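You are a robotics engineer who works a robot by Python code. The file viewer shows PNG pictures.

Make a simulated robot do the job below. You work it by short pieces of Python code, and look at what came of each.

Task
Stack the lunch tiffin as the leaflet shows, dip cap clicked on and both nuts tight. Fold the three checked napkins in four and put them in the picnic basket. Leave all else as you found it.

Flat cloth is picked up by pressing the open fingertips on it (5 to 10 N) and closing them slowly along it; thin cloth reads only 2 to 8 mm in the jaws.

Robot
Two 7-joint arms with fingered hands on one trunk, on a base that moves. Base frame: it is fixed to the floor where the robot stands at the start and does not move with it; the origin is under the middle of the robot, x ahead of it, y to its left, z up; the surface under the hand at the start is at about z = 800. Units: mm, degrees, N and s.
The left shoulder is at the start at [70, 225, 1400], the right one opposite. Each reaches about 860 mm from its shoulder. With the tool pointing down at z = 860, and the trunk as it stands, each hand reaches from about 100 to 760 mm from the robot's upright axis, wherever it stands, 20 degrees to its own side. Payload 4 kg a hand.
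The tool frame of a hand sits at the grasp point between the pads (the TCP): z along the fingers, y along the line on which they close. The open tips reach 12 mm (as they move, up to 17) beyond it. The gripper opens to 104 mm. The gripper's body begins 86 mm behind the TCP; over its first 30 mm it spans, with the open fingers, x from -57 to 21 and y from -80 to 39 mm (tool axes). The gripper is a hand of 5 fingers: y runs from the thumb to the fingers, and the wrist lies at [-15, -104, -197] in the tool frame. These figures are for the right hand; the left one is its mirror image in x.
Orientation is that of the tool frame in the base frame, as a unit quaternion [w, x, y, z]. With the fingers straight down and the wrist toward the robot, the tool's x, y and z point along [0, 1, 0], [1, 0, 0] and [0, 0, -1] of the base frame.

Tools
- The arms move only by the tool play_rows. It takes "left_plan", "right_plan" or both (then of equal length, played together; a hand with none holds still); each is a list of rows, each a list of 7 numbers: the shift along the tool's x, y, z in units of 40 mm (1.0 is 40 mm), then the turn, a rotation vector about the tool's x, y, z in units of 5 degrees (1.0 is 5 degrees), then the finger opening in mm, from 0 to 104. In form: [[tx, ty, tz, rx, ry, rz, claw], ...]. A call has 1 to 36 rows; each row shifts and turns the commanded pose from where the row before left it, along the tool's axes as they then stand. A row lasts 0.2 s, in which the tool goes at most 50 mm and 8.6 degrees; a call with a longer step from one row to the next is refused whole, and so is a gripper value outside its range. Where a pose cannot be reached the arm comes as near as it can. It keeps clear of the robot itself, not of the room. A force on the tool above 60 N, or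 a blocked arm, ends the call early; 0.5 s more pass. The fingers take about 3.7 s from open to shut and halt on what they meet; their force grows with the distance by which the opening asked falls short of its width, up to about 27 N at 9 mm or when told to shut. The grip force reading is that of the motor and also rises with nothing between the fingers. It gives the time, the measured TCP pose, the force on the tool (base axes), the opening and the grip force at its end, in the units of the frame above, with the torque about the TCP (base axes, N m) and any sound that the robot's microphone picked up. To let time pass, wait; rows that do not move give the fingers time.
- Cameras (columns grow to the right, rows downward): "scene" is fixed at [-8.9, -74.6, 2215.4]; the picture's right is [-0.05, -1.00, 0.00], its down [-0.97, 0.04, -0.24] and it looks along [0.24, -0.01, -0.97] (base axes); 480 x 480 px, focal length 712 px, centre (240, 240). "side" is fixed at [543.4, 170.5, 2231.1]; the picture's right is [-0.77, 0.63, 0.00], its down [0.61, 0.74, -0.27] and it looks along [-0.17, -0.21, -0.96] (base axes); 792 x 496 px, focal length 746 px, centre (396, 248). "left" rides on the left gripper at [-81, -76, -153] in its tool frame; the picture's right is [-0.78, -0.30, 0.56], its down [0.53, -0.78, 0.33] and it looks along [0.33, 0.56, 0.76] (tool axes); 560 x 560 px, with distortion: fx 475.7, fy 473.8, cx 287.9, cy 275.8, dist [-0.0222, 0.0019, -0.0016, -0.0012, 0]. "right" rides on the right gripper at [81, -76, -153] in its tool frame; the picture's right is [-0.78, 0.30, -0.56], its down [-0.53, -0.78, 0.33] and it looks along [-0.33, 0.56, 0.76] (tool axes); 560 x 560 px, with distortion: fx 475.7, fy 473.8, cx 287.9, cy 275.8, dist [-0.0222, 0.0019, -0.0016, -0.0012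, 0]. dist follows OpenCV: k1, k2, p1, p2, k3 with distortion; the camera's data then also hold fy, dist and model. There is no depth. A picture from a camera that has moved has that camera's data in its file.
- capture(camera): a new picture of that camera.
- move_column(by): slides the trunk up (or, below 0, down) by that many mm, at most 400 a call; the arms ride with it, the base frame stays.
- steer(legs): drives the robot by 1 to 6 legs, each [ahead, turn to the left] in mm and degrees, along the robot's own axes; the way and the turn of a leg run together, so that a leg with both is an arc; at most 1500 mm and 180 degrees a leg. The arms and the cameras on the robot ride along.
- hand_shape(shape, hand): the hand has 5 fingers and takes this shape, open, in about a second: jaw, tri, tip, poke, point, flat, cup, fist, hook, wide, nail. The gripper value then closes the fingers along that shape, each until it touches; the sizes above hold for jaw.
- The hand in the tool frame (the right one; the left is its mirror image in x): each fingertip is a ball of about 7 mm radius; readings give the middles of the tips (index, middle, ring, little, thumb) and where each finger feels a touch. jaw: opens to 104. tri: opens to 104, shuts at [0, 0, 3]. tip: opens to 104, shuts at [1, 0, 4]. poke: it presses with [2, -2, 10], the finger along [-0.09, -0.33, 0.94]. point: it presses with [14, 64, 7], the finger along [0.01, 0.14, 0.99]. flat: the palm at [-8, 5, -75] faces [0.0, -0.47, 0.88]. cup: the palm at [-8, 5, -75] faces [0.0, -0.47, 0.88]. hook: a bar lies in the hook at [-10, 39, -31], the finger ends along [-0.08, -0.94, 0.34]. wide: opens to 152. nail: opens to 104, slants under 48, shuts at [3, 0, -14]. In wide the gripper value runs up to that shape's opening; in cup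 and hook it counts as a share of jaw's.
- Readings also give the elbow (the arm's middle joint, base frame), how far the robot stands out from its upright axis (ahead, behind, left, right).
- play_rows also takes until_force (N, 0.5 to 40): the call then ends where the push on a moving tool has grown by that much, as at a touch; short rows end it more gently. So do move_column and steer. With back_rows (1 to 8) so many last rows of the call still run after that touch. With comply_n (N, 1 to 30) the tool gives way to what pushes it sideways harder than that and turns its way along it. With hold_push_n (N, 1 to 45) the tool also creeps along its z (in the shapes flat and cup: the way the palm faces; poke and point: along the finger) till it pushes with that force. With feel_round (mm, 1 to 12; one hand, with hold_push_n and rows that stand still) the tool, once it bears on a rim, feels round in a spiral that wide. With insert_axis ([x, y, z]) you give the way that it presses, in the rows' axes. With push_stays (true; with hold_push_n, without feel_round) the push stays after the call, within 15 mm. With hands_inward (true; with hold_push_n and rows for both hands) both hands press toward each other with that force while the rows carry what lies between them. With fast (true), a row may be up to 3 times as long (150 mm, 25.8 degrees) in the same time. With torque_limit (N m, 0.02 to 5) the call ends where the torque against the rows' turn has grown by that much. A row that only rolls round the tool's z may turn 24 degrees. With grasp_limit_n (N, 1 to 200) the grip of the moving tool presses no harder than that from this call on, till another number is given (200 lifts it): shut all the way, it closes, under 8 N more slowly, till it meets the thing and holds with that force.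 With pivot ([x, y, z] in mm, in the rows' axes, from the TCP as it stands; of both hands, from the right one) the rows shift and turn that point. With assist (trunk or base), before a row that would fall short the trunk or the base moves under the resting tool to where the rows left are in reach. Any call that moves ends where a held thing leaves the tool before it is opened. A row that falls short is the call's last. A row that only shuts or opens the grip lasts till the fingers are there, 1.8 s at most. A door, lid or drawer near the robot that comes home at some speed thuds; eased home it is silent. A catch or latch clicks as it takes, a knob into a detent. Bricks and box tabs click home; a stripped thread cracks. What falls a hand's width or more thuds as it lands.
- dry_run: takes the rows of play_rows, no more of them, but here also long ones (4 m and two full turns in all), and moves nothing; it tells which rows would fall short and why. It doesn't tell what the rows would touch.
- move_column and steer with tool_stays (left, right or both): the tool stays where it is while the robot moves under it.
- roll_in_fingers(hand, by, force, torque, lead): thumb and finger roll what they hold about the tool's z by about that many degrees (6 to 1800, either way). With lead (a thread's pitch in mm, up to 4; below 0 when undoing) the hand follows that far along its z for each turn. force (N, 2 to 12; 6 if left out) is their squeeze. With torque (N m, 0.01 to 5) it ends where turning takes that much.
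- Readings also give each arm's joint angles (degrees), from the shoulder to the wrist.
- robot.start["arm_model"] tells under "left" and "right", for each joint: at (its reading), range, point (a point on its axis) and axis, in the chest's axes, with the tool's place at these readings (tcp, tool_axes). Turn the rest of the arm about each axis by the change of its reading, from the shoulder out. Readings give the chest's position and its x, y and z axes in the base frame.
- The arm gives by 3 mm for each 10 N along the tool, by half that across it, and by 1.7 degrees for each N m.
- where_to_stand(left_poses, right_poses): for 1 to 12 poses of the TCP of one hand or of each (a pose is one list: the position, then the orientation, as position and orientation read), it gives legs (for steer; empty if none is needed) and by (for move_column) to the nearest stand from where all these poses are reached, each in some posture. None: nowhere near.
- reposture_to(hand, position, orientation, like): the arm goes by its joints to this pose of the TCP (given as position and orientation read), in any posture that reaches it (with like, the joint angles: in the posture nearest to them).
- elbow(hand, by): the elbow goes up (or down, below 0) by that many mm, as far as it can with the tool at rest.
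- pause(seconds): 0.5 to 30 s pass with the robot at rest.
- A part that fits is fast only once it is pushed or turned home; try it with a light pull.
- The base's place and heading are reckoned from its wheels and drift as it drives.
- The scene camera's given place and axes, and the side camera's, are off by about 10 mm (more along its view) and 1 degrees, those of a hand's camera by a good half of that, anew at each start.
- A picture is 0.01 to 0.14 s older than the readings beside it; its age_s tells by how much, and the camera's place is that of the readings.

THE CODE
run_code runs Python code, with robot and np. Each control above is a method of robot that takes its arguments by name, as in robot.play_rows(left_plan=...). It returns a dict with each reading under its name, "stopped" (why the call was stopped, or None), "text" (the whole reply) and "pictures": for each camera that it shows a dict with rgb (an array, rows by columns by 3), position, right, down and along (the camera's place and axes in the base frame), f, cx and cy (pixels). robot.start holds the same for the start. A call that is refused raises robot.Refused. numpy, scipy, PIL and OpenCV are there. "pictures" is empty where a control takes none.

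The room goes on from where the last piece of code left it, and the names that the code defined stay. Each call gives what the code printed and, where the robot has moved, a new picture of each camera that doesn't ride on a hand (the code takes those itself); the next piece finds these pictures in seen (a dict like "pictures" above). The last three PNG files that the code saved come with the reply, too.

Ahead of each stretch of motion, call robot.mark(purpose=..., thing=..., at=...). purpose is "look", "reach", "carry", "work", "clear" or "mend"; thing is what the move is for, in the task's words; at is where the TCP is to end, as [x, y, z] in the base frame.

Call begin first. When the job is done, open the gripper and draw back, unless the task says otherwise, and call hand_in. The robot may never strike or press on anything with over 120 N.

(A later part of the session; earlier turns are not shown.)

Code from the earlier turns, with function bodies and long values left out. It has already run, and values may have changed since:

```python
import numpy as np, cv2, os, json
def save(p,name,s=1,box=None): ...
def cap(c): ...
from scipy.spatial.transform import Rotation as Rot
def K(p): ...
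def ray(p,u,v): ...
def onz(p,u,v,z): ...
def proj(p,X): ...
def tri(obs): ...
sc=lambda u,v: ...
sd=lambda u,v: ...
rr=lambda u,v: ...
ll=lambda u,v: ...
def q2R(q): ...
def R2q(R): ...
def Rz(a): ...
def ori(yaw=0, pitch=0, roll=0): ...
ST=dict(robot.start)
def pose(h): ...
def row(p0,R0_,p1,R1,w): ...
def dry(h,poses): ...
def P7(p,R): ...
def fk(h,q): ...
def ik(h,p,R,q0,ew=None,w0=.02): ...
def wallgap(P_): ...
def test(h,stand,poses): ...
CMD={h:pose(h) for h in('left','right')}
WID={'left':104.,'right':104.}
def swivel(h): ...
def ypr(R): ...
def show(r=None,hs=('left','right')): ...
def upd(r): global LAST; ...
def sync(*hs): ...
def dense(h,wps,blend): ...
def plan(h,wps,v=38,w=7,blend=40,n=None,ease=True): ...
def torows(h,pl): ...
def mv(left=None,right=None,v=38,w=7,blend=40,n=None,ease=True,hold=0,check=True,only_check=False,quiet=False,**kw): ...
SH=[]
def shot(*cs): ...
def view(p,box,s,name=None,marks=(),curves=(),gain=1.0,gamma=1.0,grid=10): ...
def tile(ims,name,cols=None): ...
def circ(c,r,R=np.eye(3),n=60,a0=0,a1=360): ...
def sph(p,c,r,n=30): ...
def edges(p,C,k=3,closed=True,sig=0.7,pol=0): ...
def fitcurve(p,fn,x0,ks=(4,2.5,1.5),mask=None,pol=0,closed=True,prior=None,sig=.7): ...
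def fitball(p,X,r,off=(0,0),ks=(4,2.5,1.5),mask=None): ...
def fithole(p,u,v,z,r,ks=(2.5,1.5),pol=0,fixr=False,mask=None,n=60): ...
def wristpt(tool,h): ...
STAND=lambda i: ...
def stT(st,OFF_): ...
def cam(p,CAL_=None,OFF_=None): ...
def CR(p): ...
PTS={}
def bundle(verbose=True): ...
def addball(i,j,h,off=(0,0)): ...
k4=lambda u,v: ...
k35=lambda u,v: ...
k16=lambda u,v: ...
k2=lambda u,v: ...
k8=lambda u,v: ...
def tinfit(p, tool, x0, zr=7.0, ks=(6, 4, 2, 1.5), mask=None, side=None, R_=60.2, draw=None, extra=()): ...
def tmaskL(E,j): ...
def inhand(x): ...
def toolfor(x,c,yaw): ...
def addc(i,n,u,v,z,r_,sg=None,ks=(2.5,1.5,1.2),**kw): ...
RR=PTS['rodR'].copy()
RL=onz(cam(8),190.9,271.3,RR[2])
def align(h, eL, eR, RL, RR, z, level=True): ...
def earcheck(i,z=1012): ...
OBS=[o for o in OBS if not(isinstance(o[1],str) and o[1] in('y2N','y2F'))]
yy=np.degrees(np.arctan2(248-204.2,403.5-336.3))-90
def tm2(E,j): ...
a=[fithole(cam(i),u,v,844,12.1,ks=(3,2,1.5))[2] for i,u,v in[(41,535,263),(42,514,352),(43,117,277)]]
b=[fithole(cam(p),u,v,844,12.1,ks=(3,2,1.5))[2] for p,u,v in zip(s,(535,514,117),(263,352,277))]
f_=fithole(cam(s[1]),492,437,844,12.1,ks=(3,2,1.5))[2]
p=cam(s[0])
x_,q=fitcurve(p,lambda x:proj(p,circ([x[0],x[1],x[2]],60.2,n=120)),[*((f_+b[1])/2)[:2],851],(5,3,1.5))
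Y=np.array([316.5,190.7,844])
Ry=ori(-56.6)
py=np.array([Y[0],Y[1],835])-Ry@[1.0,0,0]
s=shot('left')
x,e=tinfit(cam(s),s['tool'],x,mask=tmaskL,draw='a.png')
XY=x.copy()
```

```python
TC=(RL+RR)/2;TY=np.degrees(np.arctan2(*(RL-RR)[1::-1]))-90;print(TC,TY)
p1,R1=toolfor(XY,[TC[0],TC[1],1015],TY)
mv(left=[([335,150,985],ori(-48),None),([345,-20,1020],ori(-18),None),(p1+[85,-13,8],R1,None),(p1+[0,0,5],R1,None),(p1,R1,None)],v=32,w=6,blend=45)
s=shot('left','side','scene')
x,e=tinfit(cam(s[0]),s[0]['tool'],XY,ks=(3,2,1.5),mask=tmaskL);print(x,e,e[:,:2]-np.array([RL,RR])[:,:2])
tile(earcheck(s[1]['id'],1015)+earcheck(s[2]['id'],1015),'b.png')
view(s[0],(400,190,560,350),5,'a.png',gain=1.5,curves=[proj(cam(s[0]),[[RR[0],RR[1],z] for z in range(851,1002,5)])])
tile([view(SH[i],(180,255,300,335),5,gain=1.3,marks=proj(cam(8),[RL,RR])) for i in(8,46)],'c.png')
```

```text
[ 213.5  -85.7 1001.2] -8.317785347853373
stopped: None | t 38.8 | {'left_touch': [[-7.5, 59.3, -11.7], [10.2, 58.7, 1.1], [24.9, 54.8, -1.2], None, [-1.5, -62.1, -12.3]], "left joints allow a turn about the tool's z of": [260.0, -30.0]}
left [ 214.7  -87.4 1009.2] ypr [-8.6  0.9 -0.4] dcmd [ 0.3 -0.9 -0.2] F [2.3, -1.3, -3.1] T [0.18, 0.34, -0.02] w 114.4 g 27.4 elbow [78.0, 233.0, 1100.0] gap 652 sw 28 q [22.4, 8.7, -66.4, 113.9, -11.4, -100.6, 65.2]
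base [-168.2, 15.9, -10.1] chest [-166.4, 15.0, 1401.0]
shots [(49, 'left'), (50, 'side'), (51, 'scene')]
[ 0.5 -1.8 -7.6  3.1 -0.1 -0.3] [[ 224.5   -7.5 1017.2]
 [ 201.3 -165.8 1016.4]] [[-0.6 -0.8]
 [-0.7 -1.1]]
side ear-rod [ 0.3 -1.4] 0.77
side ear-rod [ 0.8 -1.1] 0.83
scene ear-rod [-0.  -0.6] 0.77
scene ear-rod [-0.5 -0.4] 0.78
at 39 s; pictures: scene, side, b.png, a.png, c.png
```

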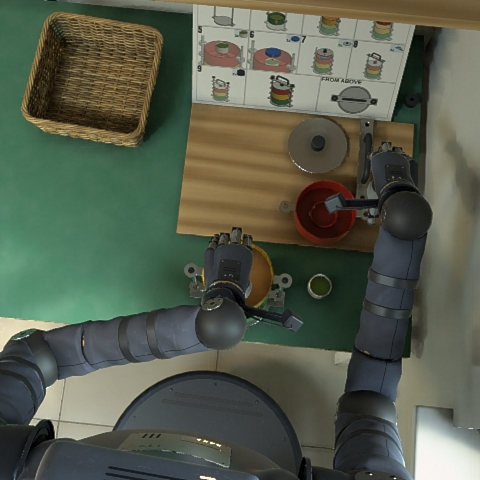

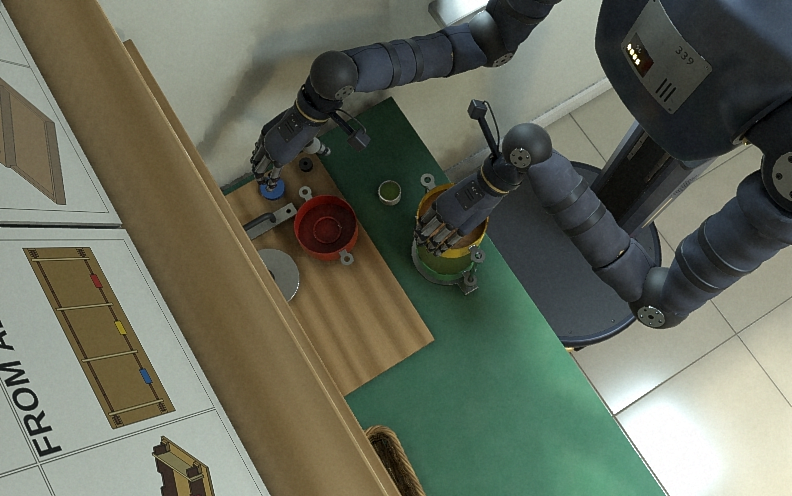

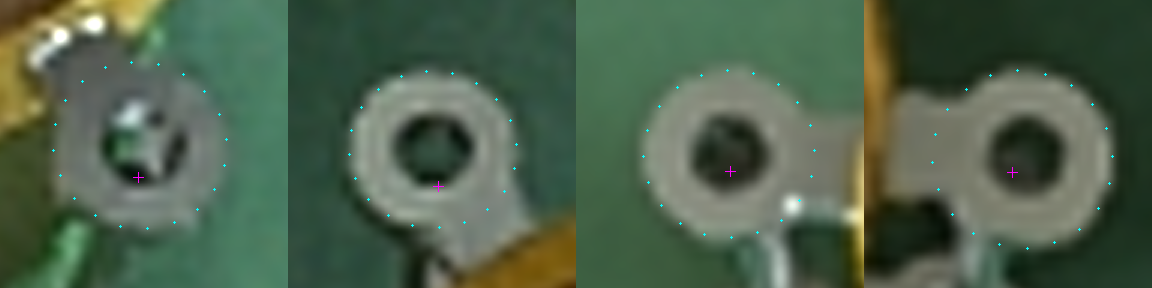

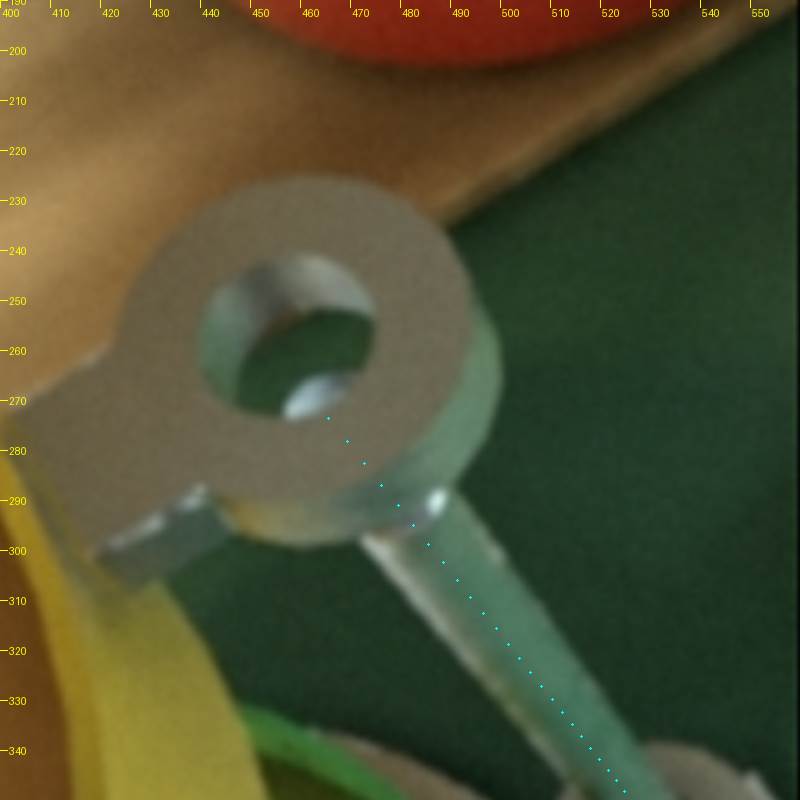

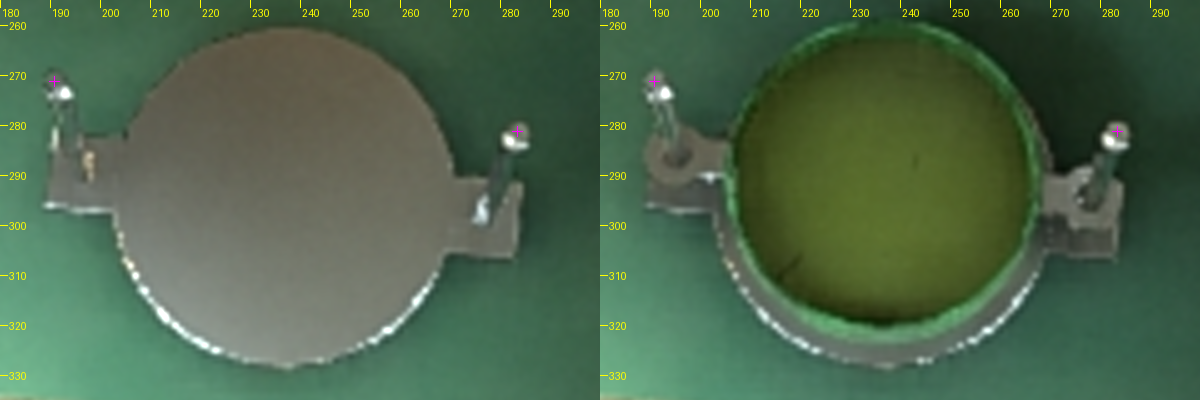

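```python
robot.mark(purpose='carry',thing='yellow tin',at=[214,-86,895])
p0=CMD['left'][0]+[0,0.5,0]
r=mv(left=[(p0-[0,0,4],None,None),(p0-[0,0,26],None,None)],v=5,ease=False,until_force=6,blend=2)
s=shot('left');view(s,(380,170,560,350),4,'a.png',gain=1.5)
x,e=tinfit(cam(s),s['tool'],XY,ks=(3,2,1.5),mask=tmaskL);print(x,e)
if not r['stopped'] and abs(x[2]+6.5)<2 and abs(x[4])<2.5:
    mv(left=[([p0[0],p0[1],906],None,None)],v=22)
    r=mv(left=[([p0[0],p0[1],882],None,None)],v=3,ease=False,until_force=6)
    s=shot('left','scene','side');x,e=tinfit(cam(s[0]),s[0]['tool'],XY,ks=(3,2,1.5),mask=tmaskL,draw='b.png');print(x,e)
```

```text
stopped: None | t 40.4 | {'left_touch': [[-6.9, 58.4, -11.4], [9.5, 59.4, 2.5], [25.1, 55.4, -1.2], None, [-0.7, -61.9, -11.9]], "left joints allow a turn about the tool's z of": [260.0, -40.0]}
left [214.9 -86.9 983.9] ypr [-8.8  0.8 -0.4] dcmd [ 0.5 -0.9  0.5] F [0.1, -0.5, -2.4] T [0.1, 0.06, -0.02] w 114.4 g 27.0 elbow [70.0, 239.0, 1097.0] gap 656 sw 28 q [20.8, 9.6, -67.1, 110.9, -12.5, -96.4, 66.5]
base [-168.2, 15.9, -10.1] chest [-166.0, 15.1, 1401.0]
shots [(52, 'left')]
[ 0.6 -1.9 -7.5  2.9 -0.2 -0.3] [[ 224.8   -6.9  991.7]
 [ 201.2 -165.1  991.1]]
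stopped: None | t 42.0 | {'left_touch': [[-7.3, 59.0, -11.6], [9.8, 58.8, 1.3], [24.7, 55.5, -1.2], None, [-1.7, -62.1, -11.6]], "left joints allow a turn about the tool's z of": [250.0, -40.0]}
left [214.4 -86.6 905.4] ypr [-8.8  0.8 -0.4] dcmd [ 0.  -0.6 -0.6] F [0.3, 0.4, -2.3] T [-0.12, 0.19, -0.12] w 114.4 g 26.5 elbow [53.0, 248.0, 1091.0] gap 663 sw 28 q [17.6, 10.7, -69.7, 99.5, -15.7, -83.8, 72.1]
base [-168.2, 15.9, -10.1] chest [-166.1, 15.1, 1401.1]
stopped: stopped in row 7 (left hand): the force on the tool changed by as much as was asked; the commanded pose now lies on the row's line, as far along as the tool got | t 43.9 | {'left_touch': [[-6.8, 59.6, -11.6], [9.9, 59.0, 1.5], [24.8, 54.8, -1.4], None, [0.6, -61.8, -12.0]], "left joints allow a turn about the tool's z of": [250.0, -40.0], 'stopped in row 7 (left hand)': "the force on the tool changed by as much as was asked; the commanded pose now lies on the row's line, as far along as the tool got"}
left [214.4 -87.1 892.7] ypr [-8.8  0.5 -0.3] dcmd [0. 0. 0.] F [-0.5, -0.7, -0.5] T [0.06, 0.1, -0.06] w 114.6 g 27.2 elbow [50.0, 247.0, 1090.1] gap 662 sw 28 q [17.1, 10.4, -69.7, 97.2, -16.1, -81.7, 72.7]
base [-168.2, 15.9, -10.1] chest [-166.4, 15.3, 1401.0]
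shots [(53, 'left'), (54, 'scene'), (55, 'side')]
[ 0.8 -1.5 -4.9 -0.1 -0.6 -0.5] [[ 224.5   -6.9  897.2]
 [ 201.5 -165.3  898. ]]
at 44 s; pictures: scene, side, a.png, b.png
```

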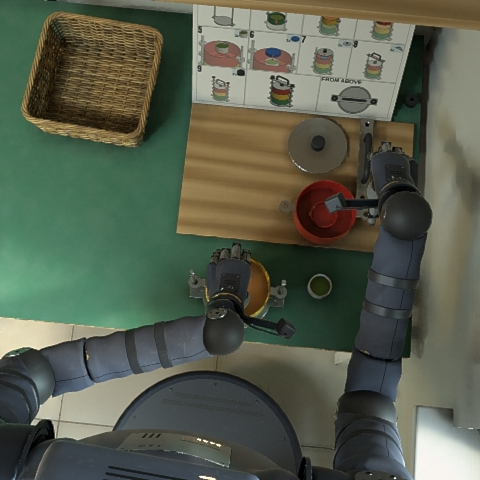

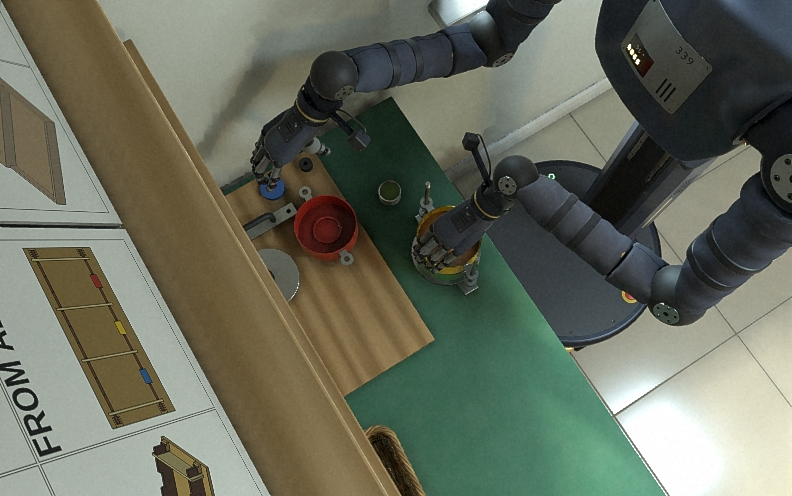

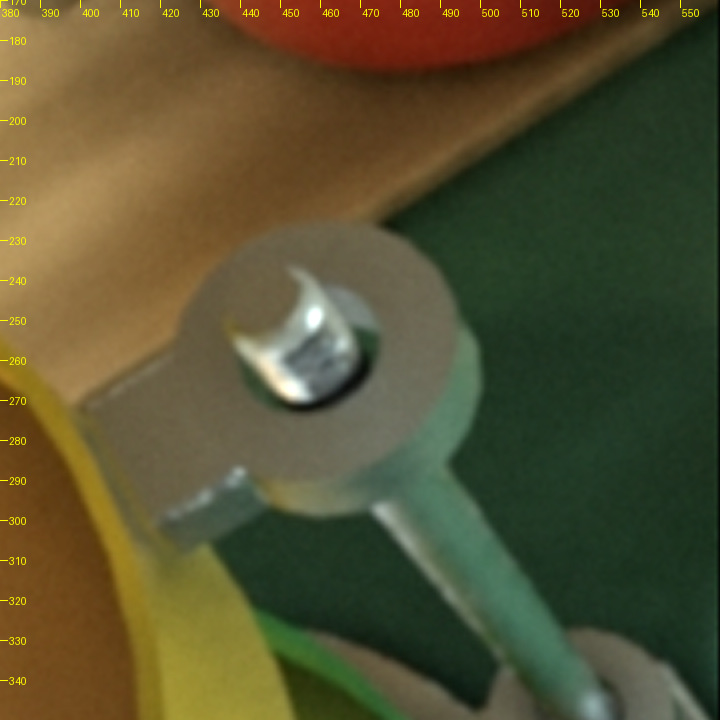

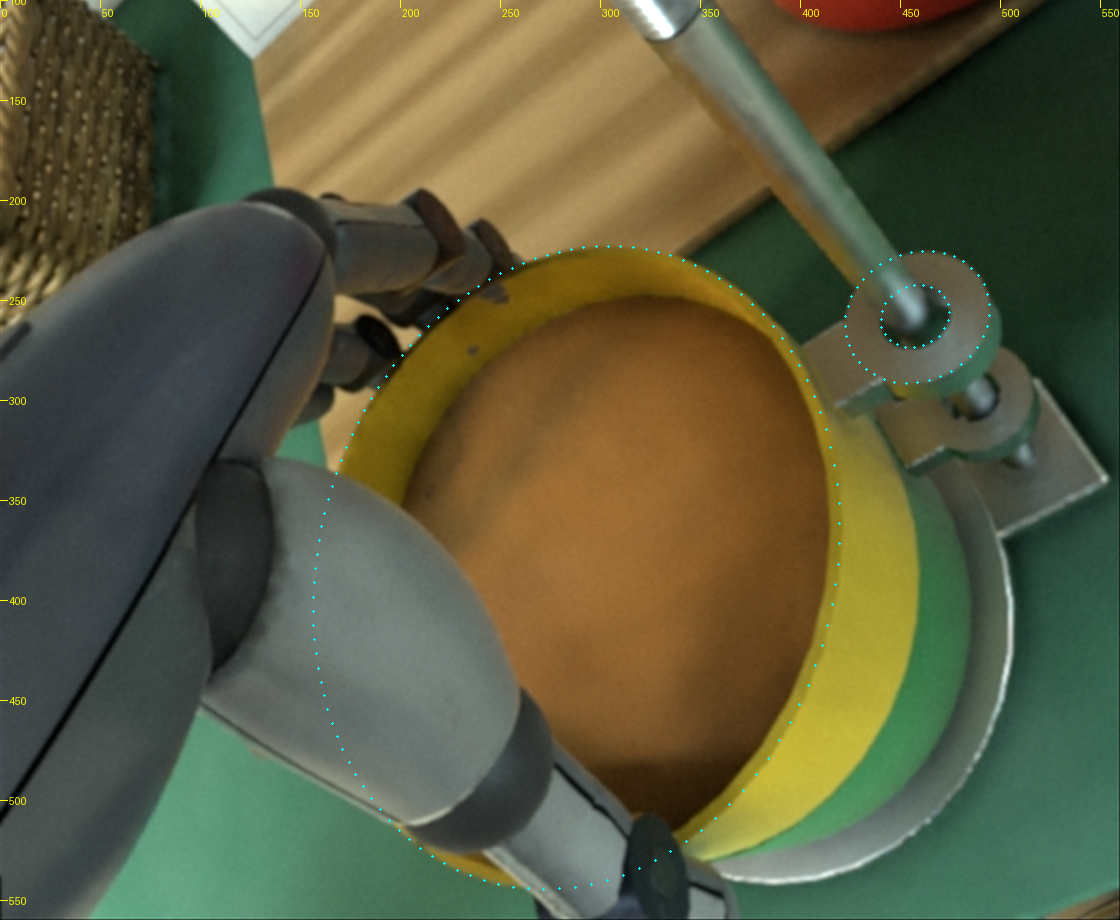

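```python
Rd=(PTS['redL']+PTS['redR'])/2;d=PTS['redL']-PTS['redR'];ry=np.degrees(np.arctan2(d[1],d[0]))-90;print(Rd,ry)
Rr_=ori(ry);pr=np.array([Rd[0],Rd[1],843])-Rr_@[-1.,0,0]
p0=CMD['left'][0].copy()
LP_=[(p0+[0,0,60],None,148),(p0+[25,-4,150],None,None),([290,120,1060],ori(20,8),None),([310,330,1080],ori(62,18),None)]
mv(left=LP_,right=[(pr+[0,0,100],Rr_,None),(pr+[0,0,45],Rr_,None)],only_check=True)
r=dry('right',[(pr,Rr_),([330,-240,1010],Rr_),([213.5,-86,1012],ori(-8.3)),([213.5,-86,940],ori(-8.3))]);print(r['text'])
```

```text
[ 368.2 -265.6  852.1] -7.691224695579876
18 rows every row is in reach
left fingertips at the last pose, as now bent (base frame): [[342.0, 381.0, 1102.0], [327.0, 389.0, 1099.0], [310.0, 393.0, 1100.0], [292.0, 393.0, 1117.0], [277.0, 271.0, 1063.0]]
right fingertips at the last pose, as now bent (base frame): [[427.0, -266.0, 885.0], [425.0, -283.0, 884.0], [423.0, -300.0, 888.0], [419.0, -315.0, 907.0], [310.0, -256.0, 886.0]]
right hand would fall short: row 3, 4 (row 3: the arm would meet the other arm; short by 6.0 mm and 0.0 degrees; the last pose is in reach with the trunk moved by -200.0 mm; with assist the robot looks for a place from which the rows are in reach)
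right fingertips at the last pose, as now bent (base frame): [[271.0, -88.0, 938.0], [270.0, -105.0, 937.0], [267.0, -122.0, 941.0], [263.0, -137.0, 960.0], [155.0, -78.0, 939.0]]
at 44 s; pictures: scene, side
```

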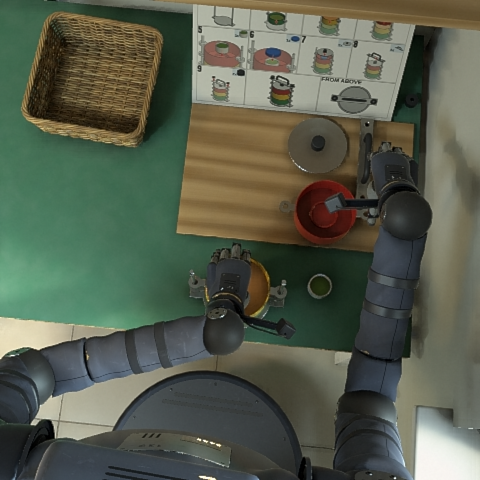

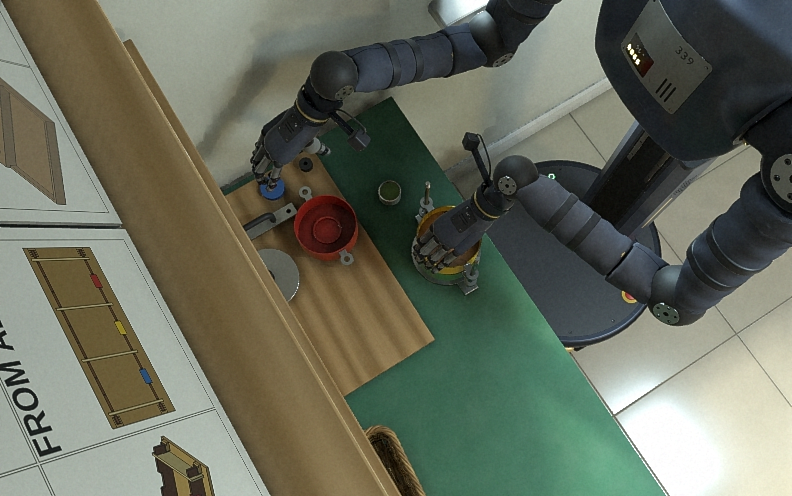

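```python
robot.mark(purpose='clear',thing='yellow tin',at=[310,330,1080])
mv(left=[(None,None,144)],hold=1,quiet=True)
robot.mark(purpose='reach',thing='red tin',at=pr.round().tolist())
upd(robot.hand_shape(shape='wide',hand='right'));WID['right']=150
mv(left=LP_,right=[(pr+[0,0,100],Rr_,148),(pr+[0,0,42],Rr_,None)],blend=45)
s=shot('left','right','side','scene');save(s[0],'a.png',1.8)
def tm2R(E,j): return np.ones(len(E)) if j else (~((E[:,0]>325)&(E[:,1]>370))&~((E[:,1]>480)&(E[:,0]>230)))*np.where((E[:,0]<145)|(E[:,1]>450),.3,1)
x,e=tinfit(cam(s[1]),s[1]['tool'],[-1,0,33,0,0,0],ks=(6,4,2,1.5),mask=tm2R,draw='b.png');print(x,e,e.mean(0))
```

```text
stopped: None | t 50.2 | {"left joints allow a turn about the tool's z of": [300.0, -50.0], "right joints allow a turn about the tool's z of": [50.0, -100.0]}
left [ 307.8  330.7 1080.7] ypr [62.4 18.   0.4] dcmd [-2.2  0.7  0.7] F [1.7, 0.1, 1.6] T [-0.14, 0.28, -0.03] w 148.2 g 0.1 elbow [-2.0, 376.0, 1112.0] gap 783 sw 35 q [2.0, 29.7, -14.2, 126.6, -28.7, -115.3, 74.7]
right [ 368.7 -264.2  884.9] ypr [-7.5 -0.  -0. ] dcmd [ 0.3  0.4 -0.1] F [0.1, 2.5, -1.9] T [-0.33, -0.03, -0.23] w 149.5 g 0.1 elbow [-46.0, -297.0, 1093.0] gap 111 sw 20 q [15.2, 11.8, -19.5, 80.8, 5.5, -56.0, 17.4]
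base [-168.2, 15.9, -10.1] chest [-166.4, 15.4, 1400.6]
shots [(56, 'left'), (57, 'right'), (58, 'side'), (59, 'scene')]
[-2.1  1.2 35.2  0.2  0.4  0.8] [[ 381.2 -187.3  850.2]
 [ 358.  -345.5  849.2]] [ 369.6 -266.4  849.7]
at 50 s; pictures: scene, side, a.png, b.png
```

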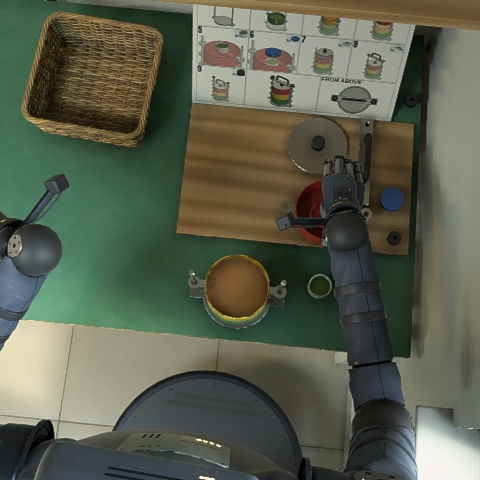

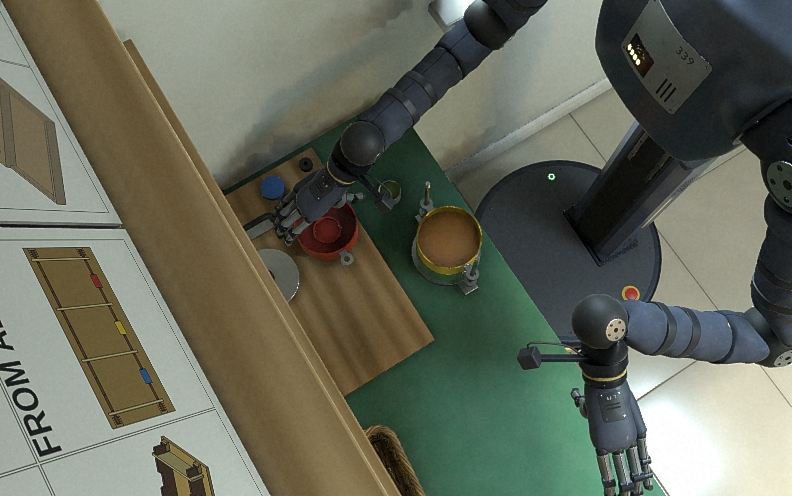

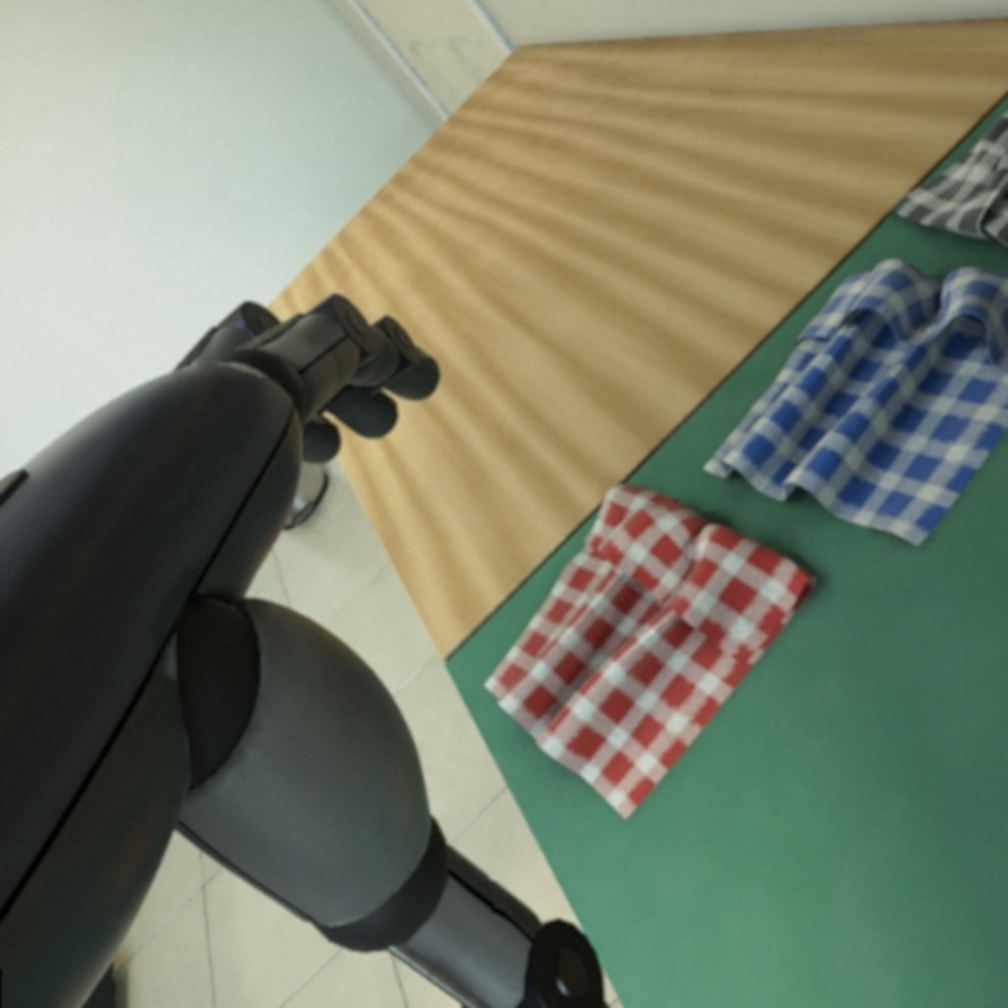

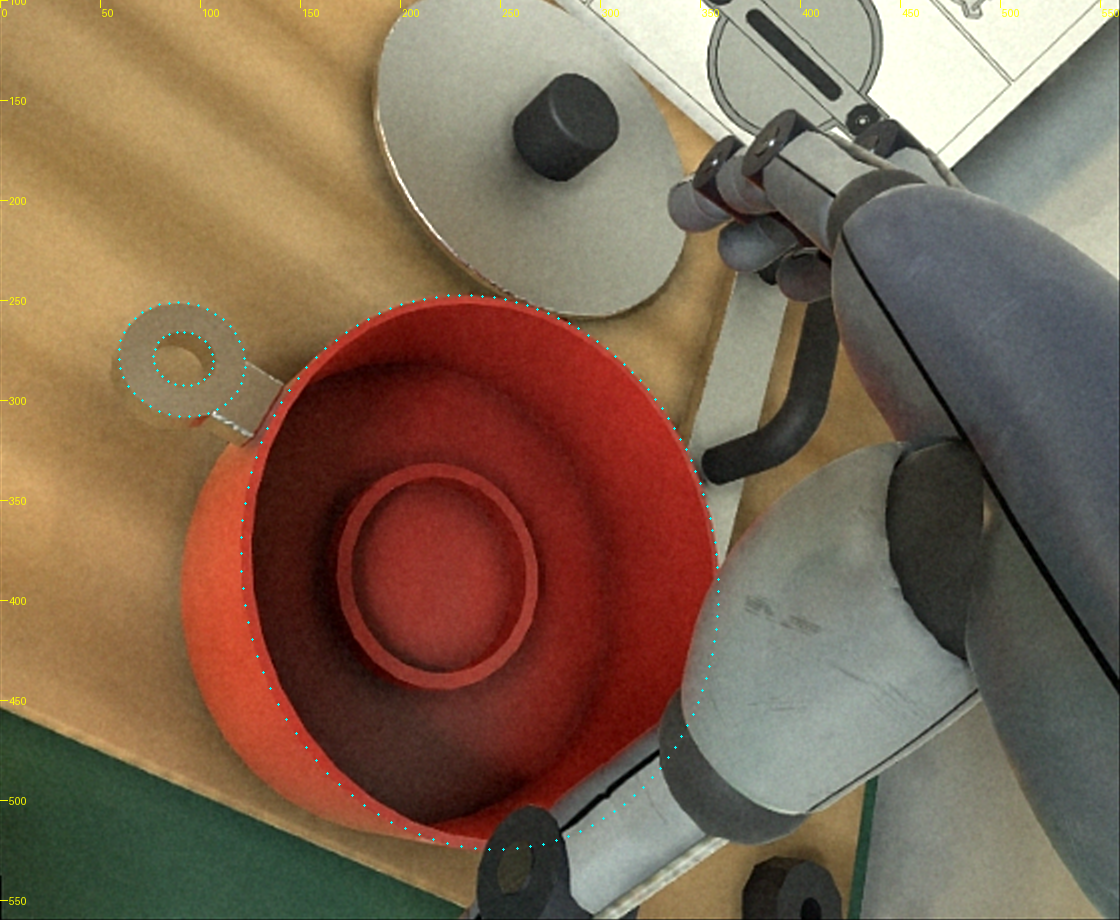

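```python
ims=[]
addc(57,'redL',91,279,851,12,ks=(3,2,1.5));addc(57,'lid',*proj(cam(57),PTS['lid'])[0],814,62,ks=(5,3,1.5),sg=1.)
OBS+=[(57,'lfN2',431.5,160.5,1.2)]
for i in(58,59): addball(i,57,'right');addball(i,56,'left')
tp,tR=SH[57]['tool']
for k,u,v in[(0,348,203),(1,373,222),(2,402,237.5)]: OBS.append((57,('known',tp+tR@np.array(SH[57]['tips'][k])),u,v,1.5))
bundle()
x,e=tinfit(cam(57),SH[57]['tool'],[-1,0,33,0,0,0],ks=(6,4,2,1.5),mask=tm2R);print(x,e,e.mean(0))
Rd=e.mean(0);pr=np.array([Rd[0],Rd[1],Rd[2]-8.5])-Rr_@[-1.,0,0]
def tmaskR(E,j): return tmaskL(np.stack([575.8-E[:,0],E[:,1]],1),j)
mv(right=[(pr,Rr_,145)],v=20)
s=shot('right');x,e=tinfit(cam(s),s['tool'],[-1.,0,-8.5,0,0,0],mask=tmaskR);print(x,e)
assert np.abs(x[:2]-[-1,0]).max()<4
mv(right=[(None,None,100)],hold=5)
robot.mark(purpose='carry',thing='red tin',at=[213,-86,1005])
mv(right=[(pr+[0,0,30],None,None)],v=14)
s=shot('right');x,e=tinfit(cam(s),s['tool'],x,mask=tmaskR,draw='a.png');print(x,e);XR=x.copy()
```

```text
redL 57 [ 92.2 279.5] [ 380.9 -187.2   12. ] 0.7
lid 57 [273.6 172.1] [ 519.  -263.7   61.1] 0.6
scene [-0.36, 0.9, 12.27, 0.41, -0.26, 0.61]
side [1.14, 2.55, 11.63, -0.67, 0.25, -0.34]
left [-0.16, -2.52, -5.86, -0.08, -0.34, 0.24]
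right [-2.31, -0.43, -3.5, 0.19, -0.34, 0.76]
{0: array([-0.1,  0.7, -0.1])} cost 36.207569569386195 293
bLN [343.9  31.9 804. ] +- [0.8 1.  1.8]
cap [ 397.2 -407.6  818.3] +- [0.9 1.  2.2]
e1L [ 241.    -9.3 1023. ] +- [0.5 0.4 1.6]
e1R [ 215.2 -166.7 1023.6] +- [0.4 0.4 1.1]
greenL [413.3   3.8 852.9] +- [0.6 0.6 1.5]
greenR [ 391.4 -154.7  852.7] +- [0.7 0.5 1.8]
hfar [ 561.1 -369.5  813.9] +- [1.8 1.1 2.7]
hnear [ 402.3 -347.7  815.7] +- [0.8 0.8 2. ]
lfBL [631.5 -14.6 809.6] +- [2.4 1.  2.7]
lfG1 [ 616.4 -113.9  811.7] +- [2.5 0.8 2.8]
lfG2 [ 598.5 -264.7  808.2] +- [2.1 1.  2.5]
lfN1 [ 610.3 -300.6  843. ] +- [2.8 1.1 3.3]
lfN2 [ 598.5 -381.   843.1] +- [1.9 1.3 2.1]
lid [ 517.8 -262.5  815.9] +- [1.2 0.7 1.7]
nut1h [ 314.8 -404.1  822.9] +- [1.1 1.7 4.7]
plate [213.1 -85.8 810.9] +- [0.7 0.6 2.1]
redL [ 379.2 -186.3  852.9] +- [0.7 0.5 1.5]
redR [ 357.5 -344.4  852.9] +- [0.7 0.8 2. ]
rodR [ 202.1 -164.7 1001.6] +- [0.6 0.4 1.7]
yelF [453.6 281.4 845.4] +- [0.9 0.9 3.3]
yelN [320.1 193.8 846.2] +- [0.7 0.7 2. ]
  resid 8 lfBL [-0.1 -2. ]
  resid 59 known [0.  2.1]
[-1.4  0.4 31.8  2.6  0.9 -0.2] [[ 379.1 -186.3  854.3]
 [ 358.7 -345.   851.8]] [ 368.9 -265.6  853.1]
stopped: None | t 51.3 | {"right joints allow a turn about the tool's z of": [50.0, -90.0]}
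right [ 369.2 -265.   844.6] ypr [-7.5  0.   0.2] dcmd [ 0.1 -0.4  0. ] F [0.4, 0.9, -1.0] T [-0.09, 0.1, -0.02] w 146.1 g 0.0 elbow [-40.0, -302.0, 1097.0] gap 107 sw 24 q [16.6, 12.8, -23.6, 72.3, 5.6, -48.1, 20.8]
base [-168.2, 15.9, -10.1] chest [-166.5, 15.7, 1401.5]
shots [(60, 'right')]
[-0.7 -0.3 -8.6  2.5  0.7  0. ] [[ 379.4 -186.3  854. ]
 [ 358.3 -344.9  852.4]]
stopped: None | t 53.6 | {'left_mean force': [2.88, -0.21, 2.3], 'right_mean force': [-1.15, -0.51, 1.91], 'right_touch': [[7.3, 61.0, -11.1], [-10.0, 60.1, 2.1], [-25.7, 56.9, -1.2], None, [1.2, -61.0, -11.0]], "right joints allow a turn about the tool's z of": [50.0, -90.0]}
right [ 368.7 -264.3  847.1] ypr [-7.5  0.2 -0. ] dcmd [-0.4  0.3  2.5] F [-2.5, -0.7, 4.1] T [0.06, -0.1, -0.01] w 111.5 g 27.1 elbow [-41.0, -302.0, 1096.0] gap 107 sw 24 q [16.5, 12.8, -23.5, 72.8, 5.5, -48.4, 21.0]
base [-168.2, 15.9, -10.1] chest [-167.5, 15.8, 1401.5]
stopped: None | t 54.7 | {'right_touch': [[6.8, 61.4, -10.8], [-9.9, 61.2, 2.5], [-25.2, 57.2, -3.4], None, [0.2, -60.4, -9.9]], "right joints allow a turn about the tool's z of": [60.0, -100.0]}
right [ 369.7 -264.3  874.3] ypr [-7.5 -0.  -0. ] dcmd [ 0.6  0.3 -0.3] F [0.1, 0.8, -3.4] T [-0.21, -0.15, -0.2] w 111.3 g 27.0 elbow [-43.0, -307.0, 1097.0] gap 101 sw 24 q [16.2, 13.8, -23.0, 78.5, 6.4, -53.6, 20.7]
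base [-168.2, 15.9, -10.1] chest [-166.0, 15.2, 1401.5]
shots [(61, 'right')]
[-0.6  0.4 -6.4  2.7  1.6 -0.2] [[ 380.3 -185.7  883. ]
 [ 359.7 -344.3  878.5]]
at 55 s; pictures: scene, side, a.png
```

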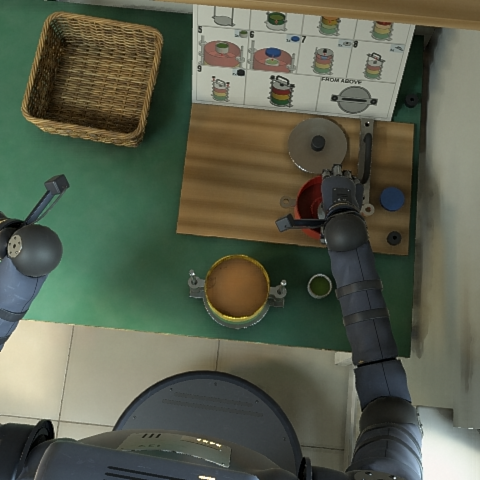

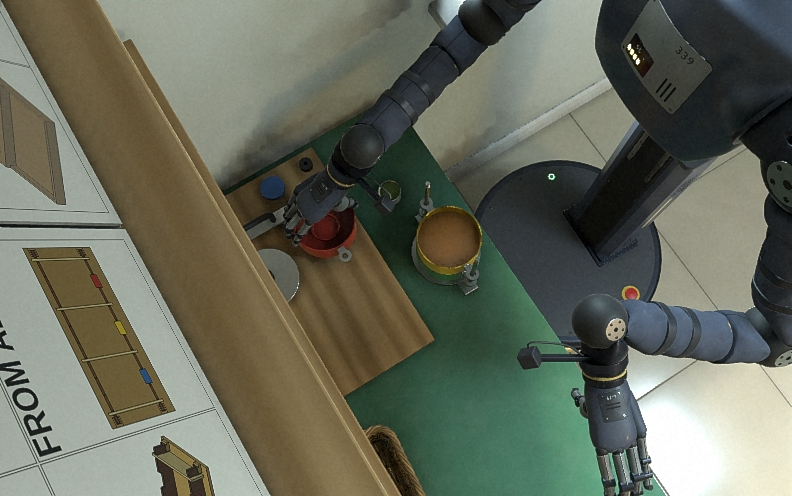

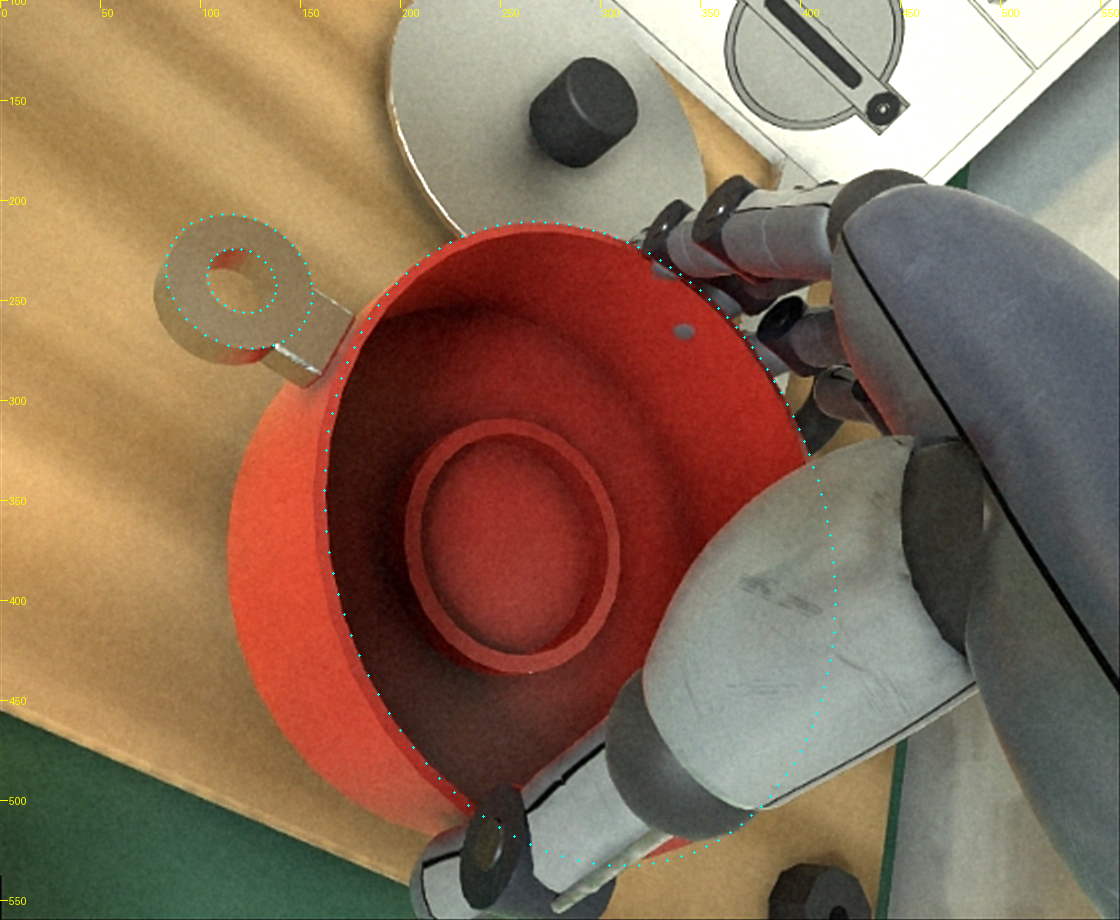

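```python
def jac(h,q):
    p,R,_=fk(h,q);J=np.zeros((6,7))
    for i in range(7):
        q2=np.array(q,float);q2[i]+=.05;p2,R2,_=fk(h,q2);J[:3,i]=(p2-p)/.05;J[3:,i]=Rot.from_matrix(R2@R.T).as_rotvec(degrees=True)/.05
    return p,R,J
def simik(h,q,poses,Wt=np.ones(7),C=None,A=None):
    C=np.array(ST['chest position']) if C is None else C;A=np.array(ST['chest axes']).T if A is None else A;q=np.array(q,float);out=[]
    for p1,R1,*_ in poses:
        for k in range(3):
            p,R,J=jac(h,q);e=np.concatenate([A.T@(p1-C)-p,Rot.from_matrix(A.T@R1@R.T).as_rotvec(degrees=True)])
            q+=Wt*(np.linalg.pinv(J*Wt)@e)
        pts=fk(h,q)[2];out.append((q.copy(),C+A@pts[3]))
    return out
def line(a,b,n=8): return [(np.array(a[0])+(np.array(b[0])-a[0])*t,a[1]@Rot.from_rotvec(Rot.from_matrix(a[1].T@b[1]).as_rotvec()*t).as_matrix()) for t in np.linspace(0,1,n+1)[1:]]
a=([362.6,-328.9,1011.8],ori(-7.1));b=([368.7,-264.2,943],ori(-7.5));c=([368.7,-264.2,885],ori(-7.5));d_=([369,-265,844.6],ori(-7.5))
o=simik('right',[17.6,5.4,2.3,97.5,7.8,-78.3,-4.3],line(a,b)+line(b,c)+line(c,d_));print(o[15],o[-1])
def tmaskR(E,j):
    m=tmaskL(np.stack([575.8-E[:,0],E[:,1]],1),j);return m if j else m*(m>.5)
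x,e=tinfit(cam(61),SH[61]['tool'],[-.6,.4,-4.5,0,0,0],ks=(3,2,1.5),mask=tmaskR,draw='a.png');print(x,e)
print(tri([(cam(9),445,27),(cam(8),416,408)]))
XR=x.copy();XR[3:5]*=.5
p1,R1=toolfor(XR,[TC[0],TC[1],1015],TY)
RPATH=[([365,-235,985],None,None),([335,-130,1020],R1,None),(p1+[70,-10,8],R1,None),(p1+[0,0,5],R1,None),(p1,R1,None)]
def pred(h,wps,**k):
    o=simik(h,ST[h+'_joint angles'],plan(h,wps,**k));print('pred gaps',[round(wallgap(e)) for q,e in o],'end q',o[-1][0],'elbow',o[-1][1])
pred('right',RPATH,v=32);mv(right=RPATH,v=32,only_check=True)
```

```text
(array([ 12.6,  -0.9,  -3. ,  80.7,  -0.7, -56.4,   0.7]), array([ -45.1, -228.1, 1084. ])) (array([ 13.2,  -0.9,  -2.9,  72.5,  -0.6, -48.7,   0.7]), array([ -41.8, -229. , 1085. ]))
[-0.4  0.7 -4.   0.1  1.1 -1.5] [[ 378.7 -185.2  879.9]
 [ 361.9 -344.3  876.8]]
(array([ -15.7, -370.2, 1018.4]), [2.2, 2.2])
pred gaps [100, 100, 100, 104, 116, 131, 148, 162, 169, 169, 165, 160, 157] end q [  0.7   5.6 -42.6 123.1 -20.3 -91.7  37.7] elbow [-121.2 -240.3 1072.1]
13 rows every row is in reach
right fingertips at the last pose, as now bent (base frame): [[281.0, -90.0, 1013.0], [275.0, -107.0, 1010.0], [268.0, -122.0, 1012.0], [261.0, -137.0, 1030.0], [148.0, -73.0, 1012.0]]
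at 55 s; pictures: scene, side, a.png
```

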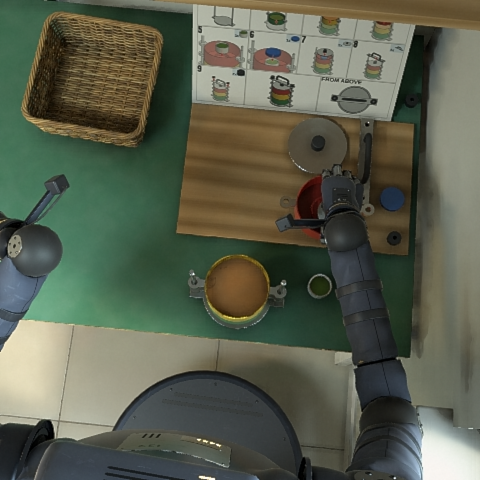

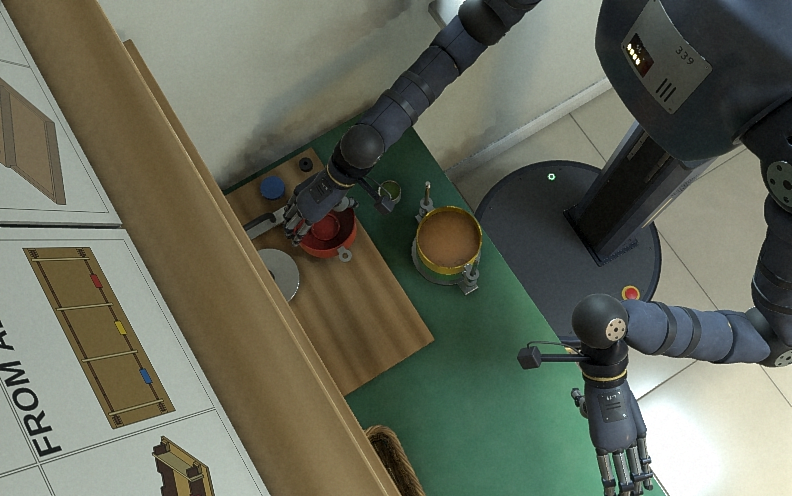

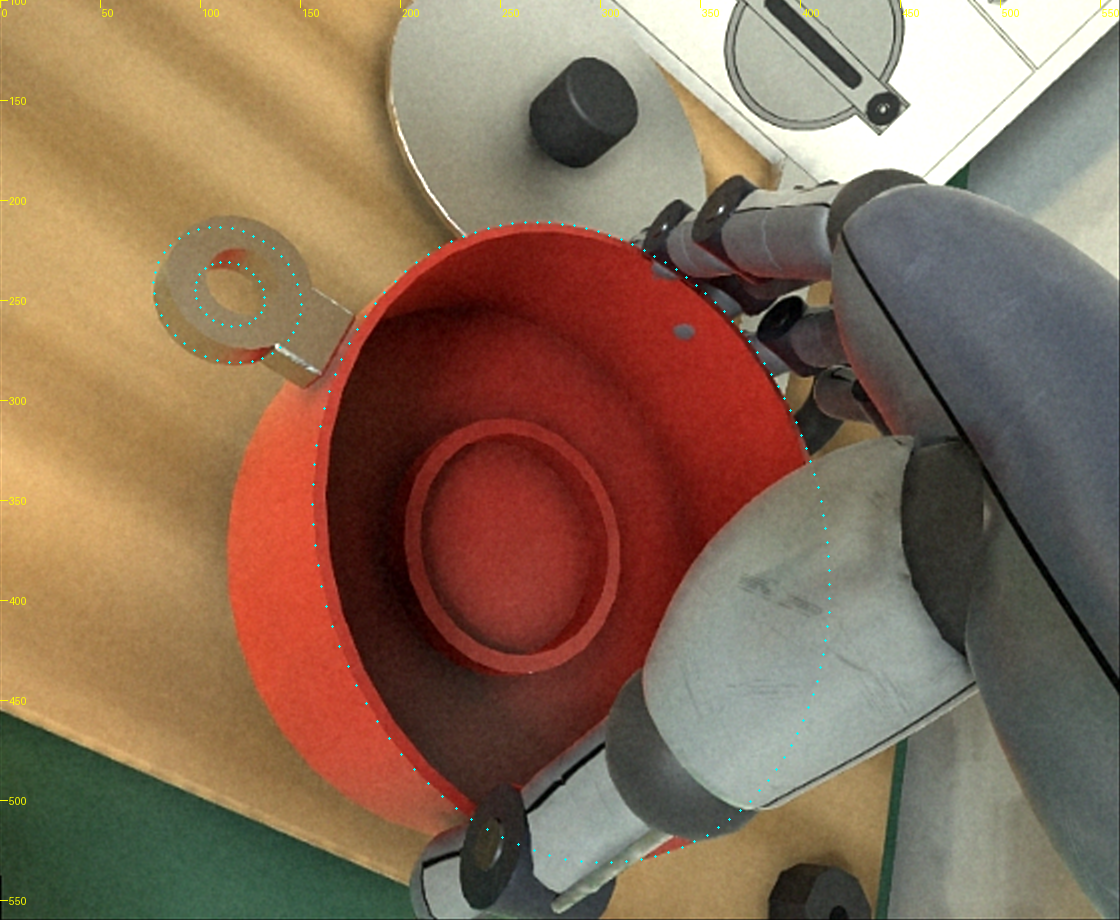

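```python
x,e=tinfit(cam(61),SH[61]['tool'],[-.6,.4,-5.2,0.5,2.5,0],ks=(2,1.5),mask=tmaskR);print(x,e)
XR=x.copy();XR[3:5]*=.7
p1,R1=toolfor(XR,[TC[0],TC[1],1016],TY)
RPATH=[([365,-225,985],None,None),([335,-130,1022],R1,None),(p1+[70,-10,8],R1,None),(p1+[0,0,5],R1,None),(p1,R1,None)]
mv(right=RPATH,v=32,blend=45,hold=1)
s=shot('right','side','scene')
x,e=tinfit(cam(s[0]),s[0]['tool'],XR,ks=(3,2,1.5),mask=tmaskR);print(x,e,e[:,:2]-np.array([RL,RR])[:,:2])
tile(earcheck(s[1]['id'],1016)+earcheck(s[2]['id'],1016),'b.png')
view(s[0],(20,180,180,340),5,'a.png',gain=1.3,curves=[proj(cam(s[0]),[[RL[0],RL[1],z] for z in range(851,1002,5)]),proj(cam(s[0]),circ(e[0],12))])
```

```text
[-0.6  0.7 -4.9  1.2  1.4  0.4] [[ 381.3 -185.8  881.1]
 [ 359.3 -344.2  877.3]]
stopped: None | t 57.8 | {'right_touch': [[6.0, 60.2, -11.0], [-10.8, 60.8, 2.2], [-24.9, 56.3, -2.6], None, [0.6, -60.8, -10.7]], "right joints allow a turn about the tool's z of": [50.0, -270.0]}
right [ 212.6  -85.1 1011.7] ypr [-7.9  0.8  1. ] dcmd [-0.3  0.   0.6] F [0.5, 1.6, -1.8] T [-0.23, 0.14, -0.04] w 111.9 g 26.7 elbow [-85.0, -295.0, 1084.0] gap 108 sw 20 q [9.3, 14.3, -51.6, 123.6, -13.6, -94.3, 48.3]
base [-168.2, 15.9, -10.1] chest [-166.3, 15.3, 1401.3]
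shots [(62, 'right'), (63, 'side'), (64, 'scene')]
[-1.  -0.2 -4.4  0.9  1.7  0.3] [[ 223.6   -6.8 1017.1]
 [ 200.9 -165.1 1015.1]] [[-1.4 -0. ]
 [-1.1 -0.4]]
side ear-rod [-2.  -0.8] 0.7
side ear-rod [-0.8 -0.6] 0.6
scene ear-rod [-1.8 -0.1] 0.8
scene ear-rod [-0.7 -0.7] 0.83
at 58 s; pictures: scene, side, b.png, a.png
```

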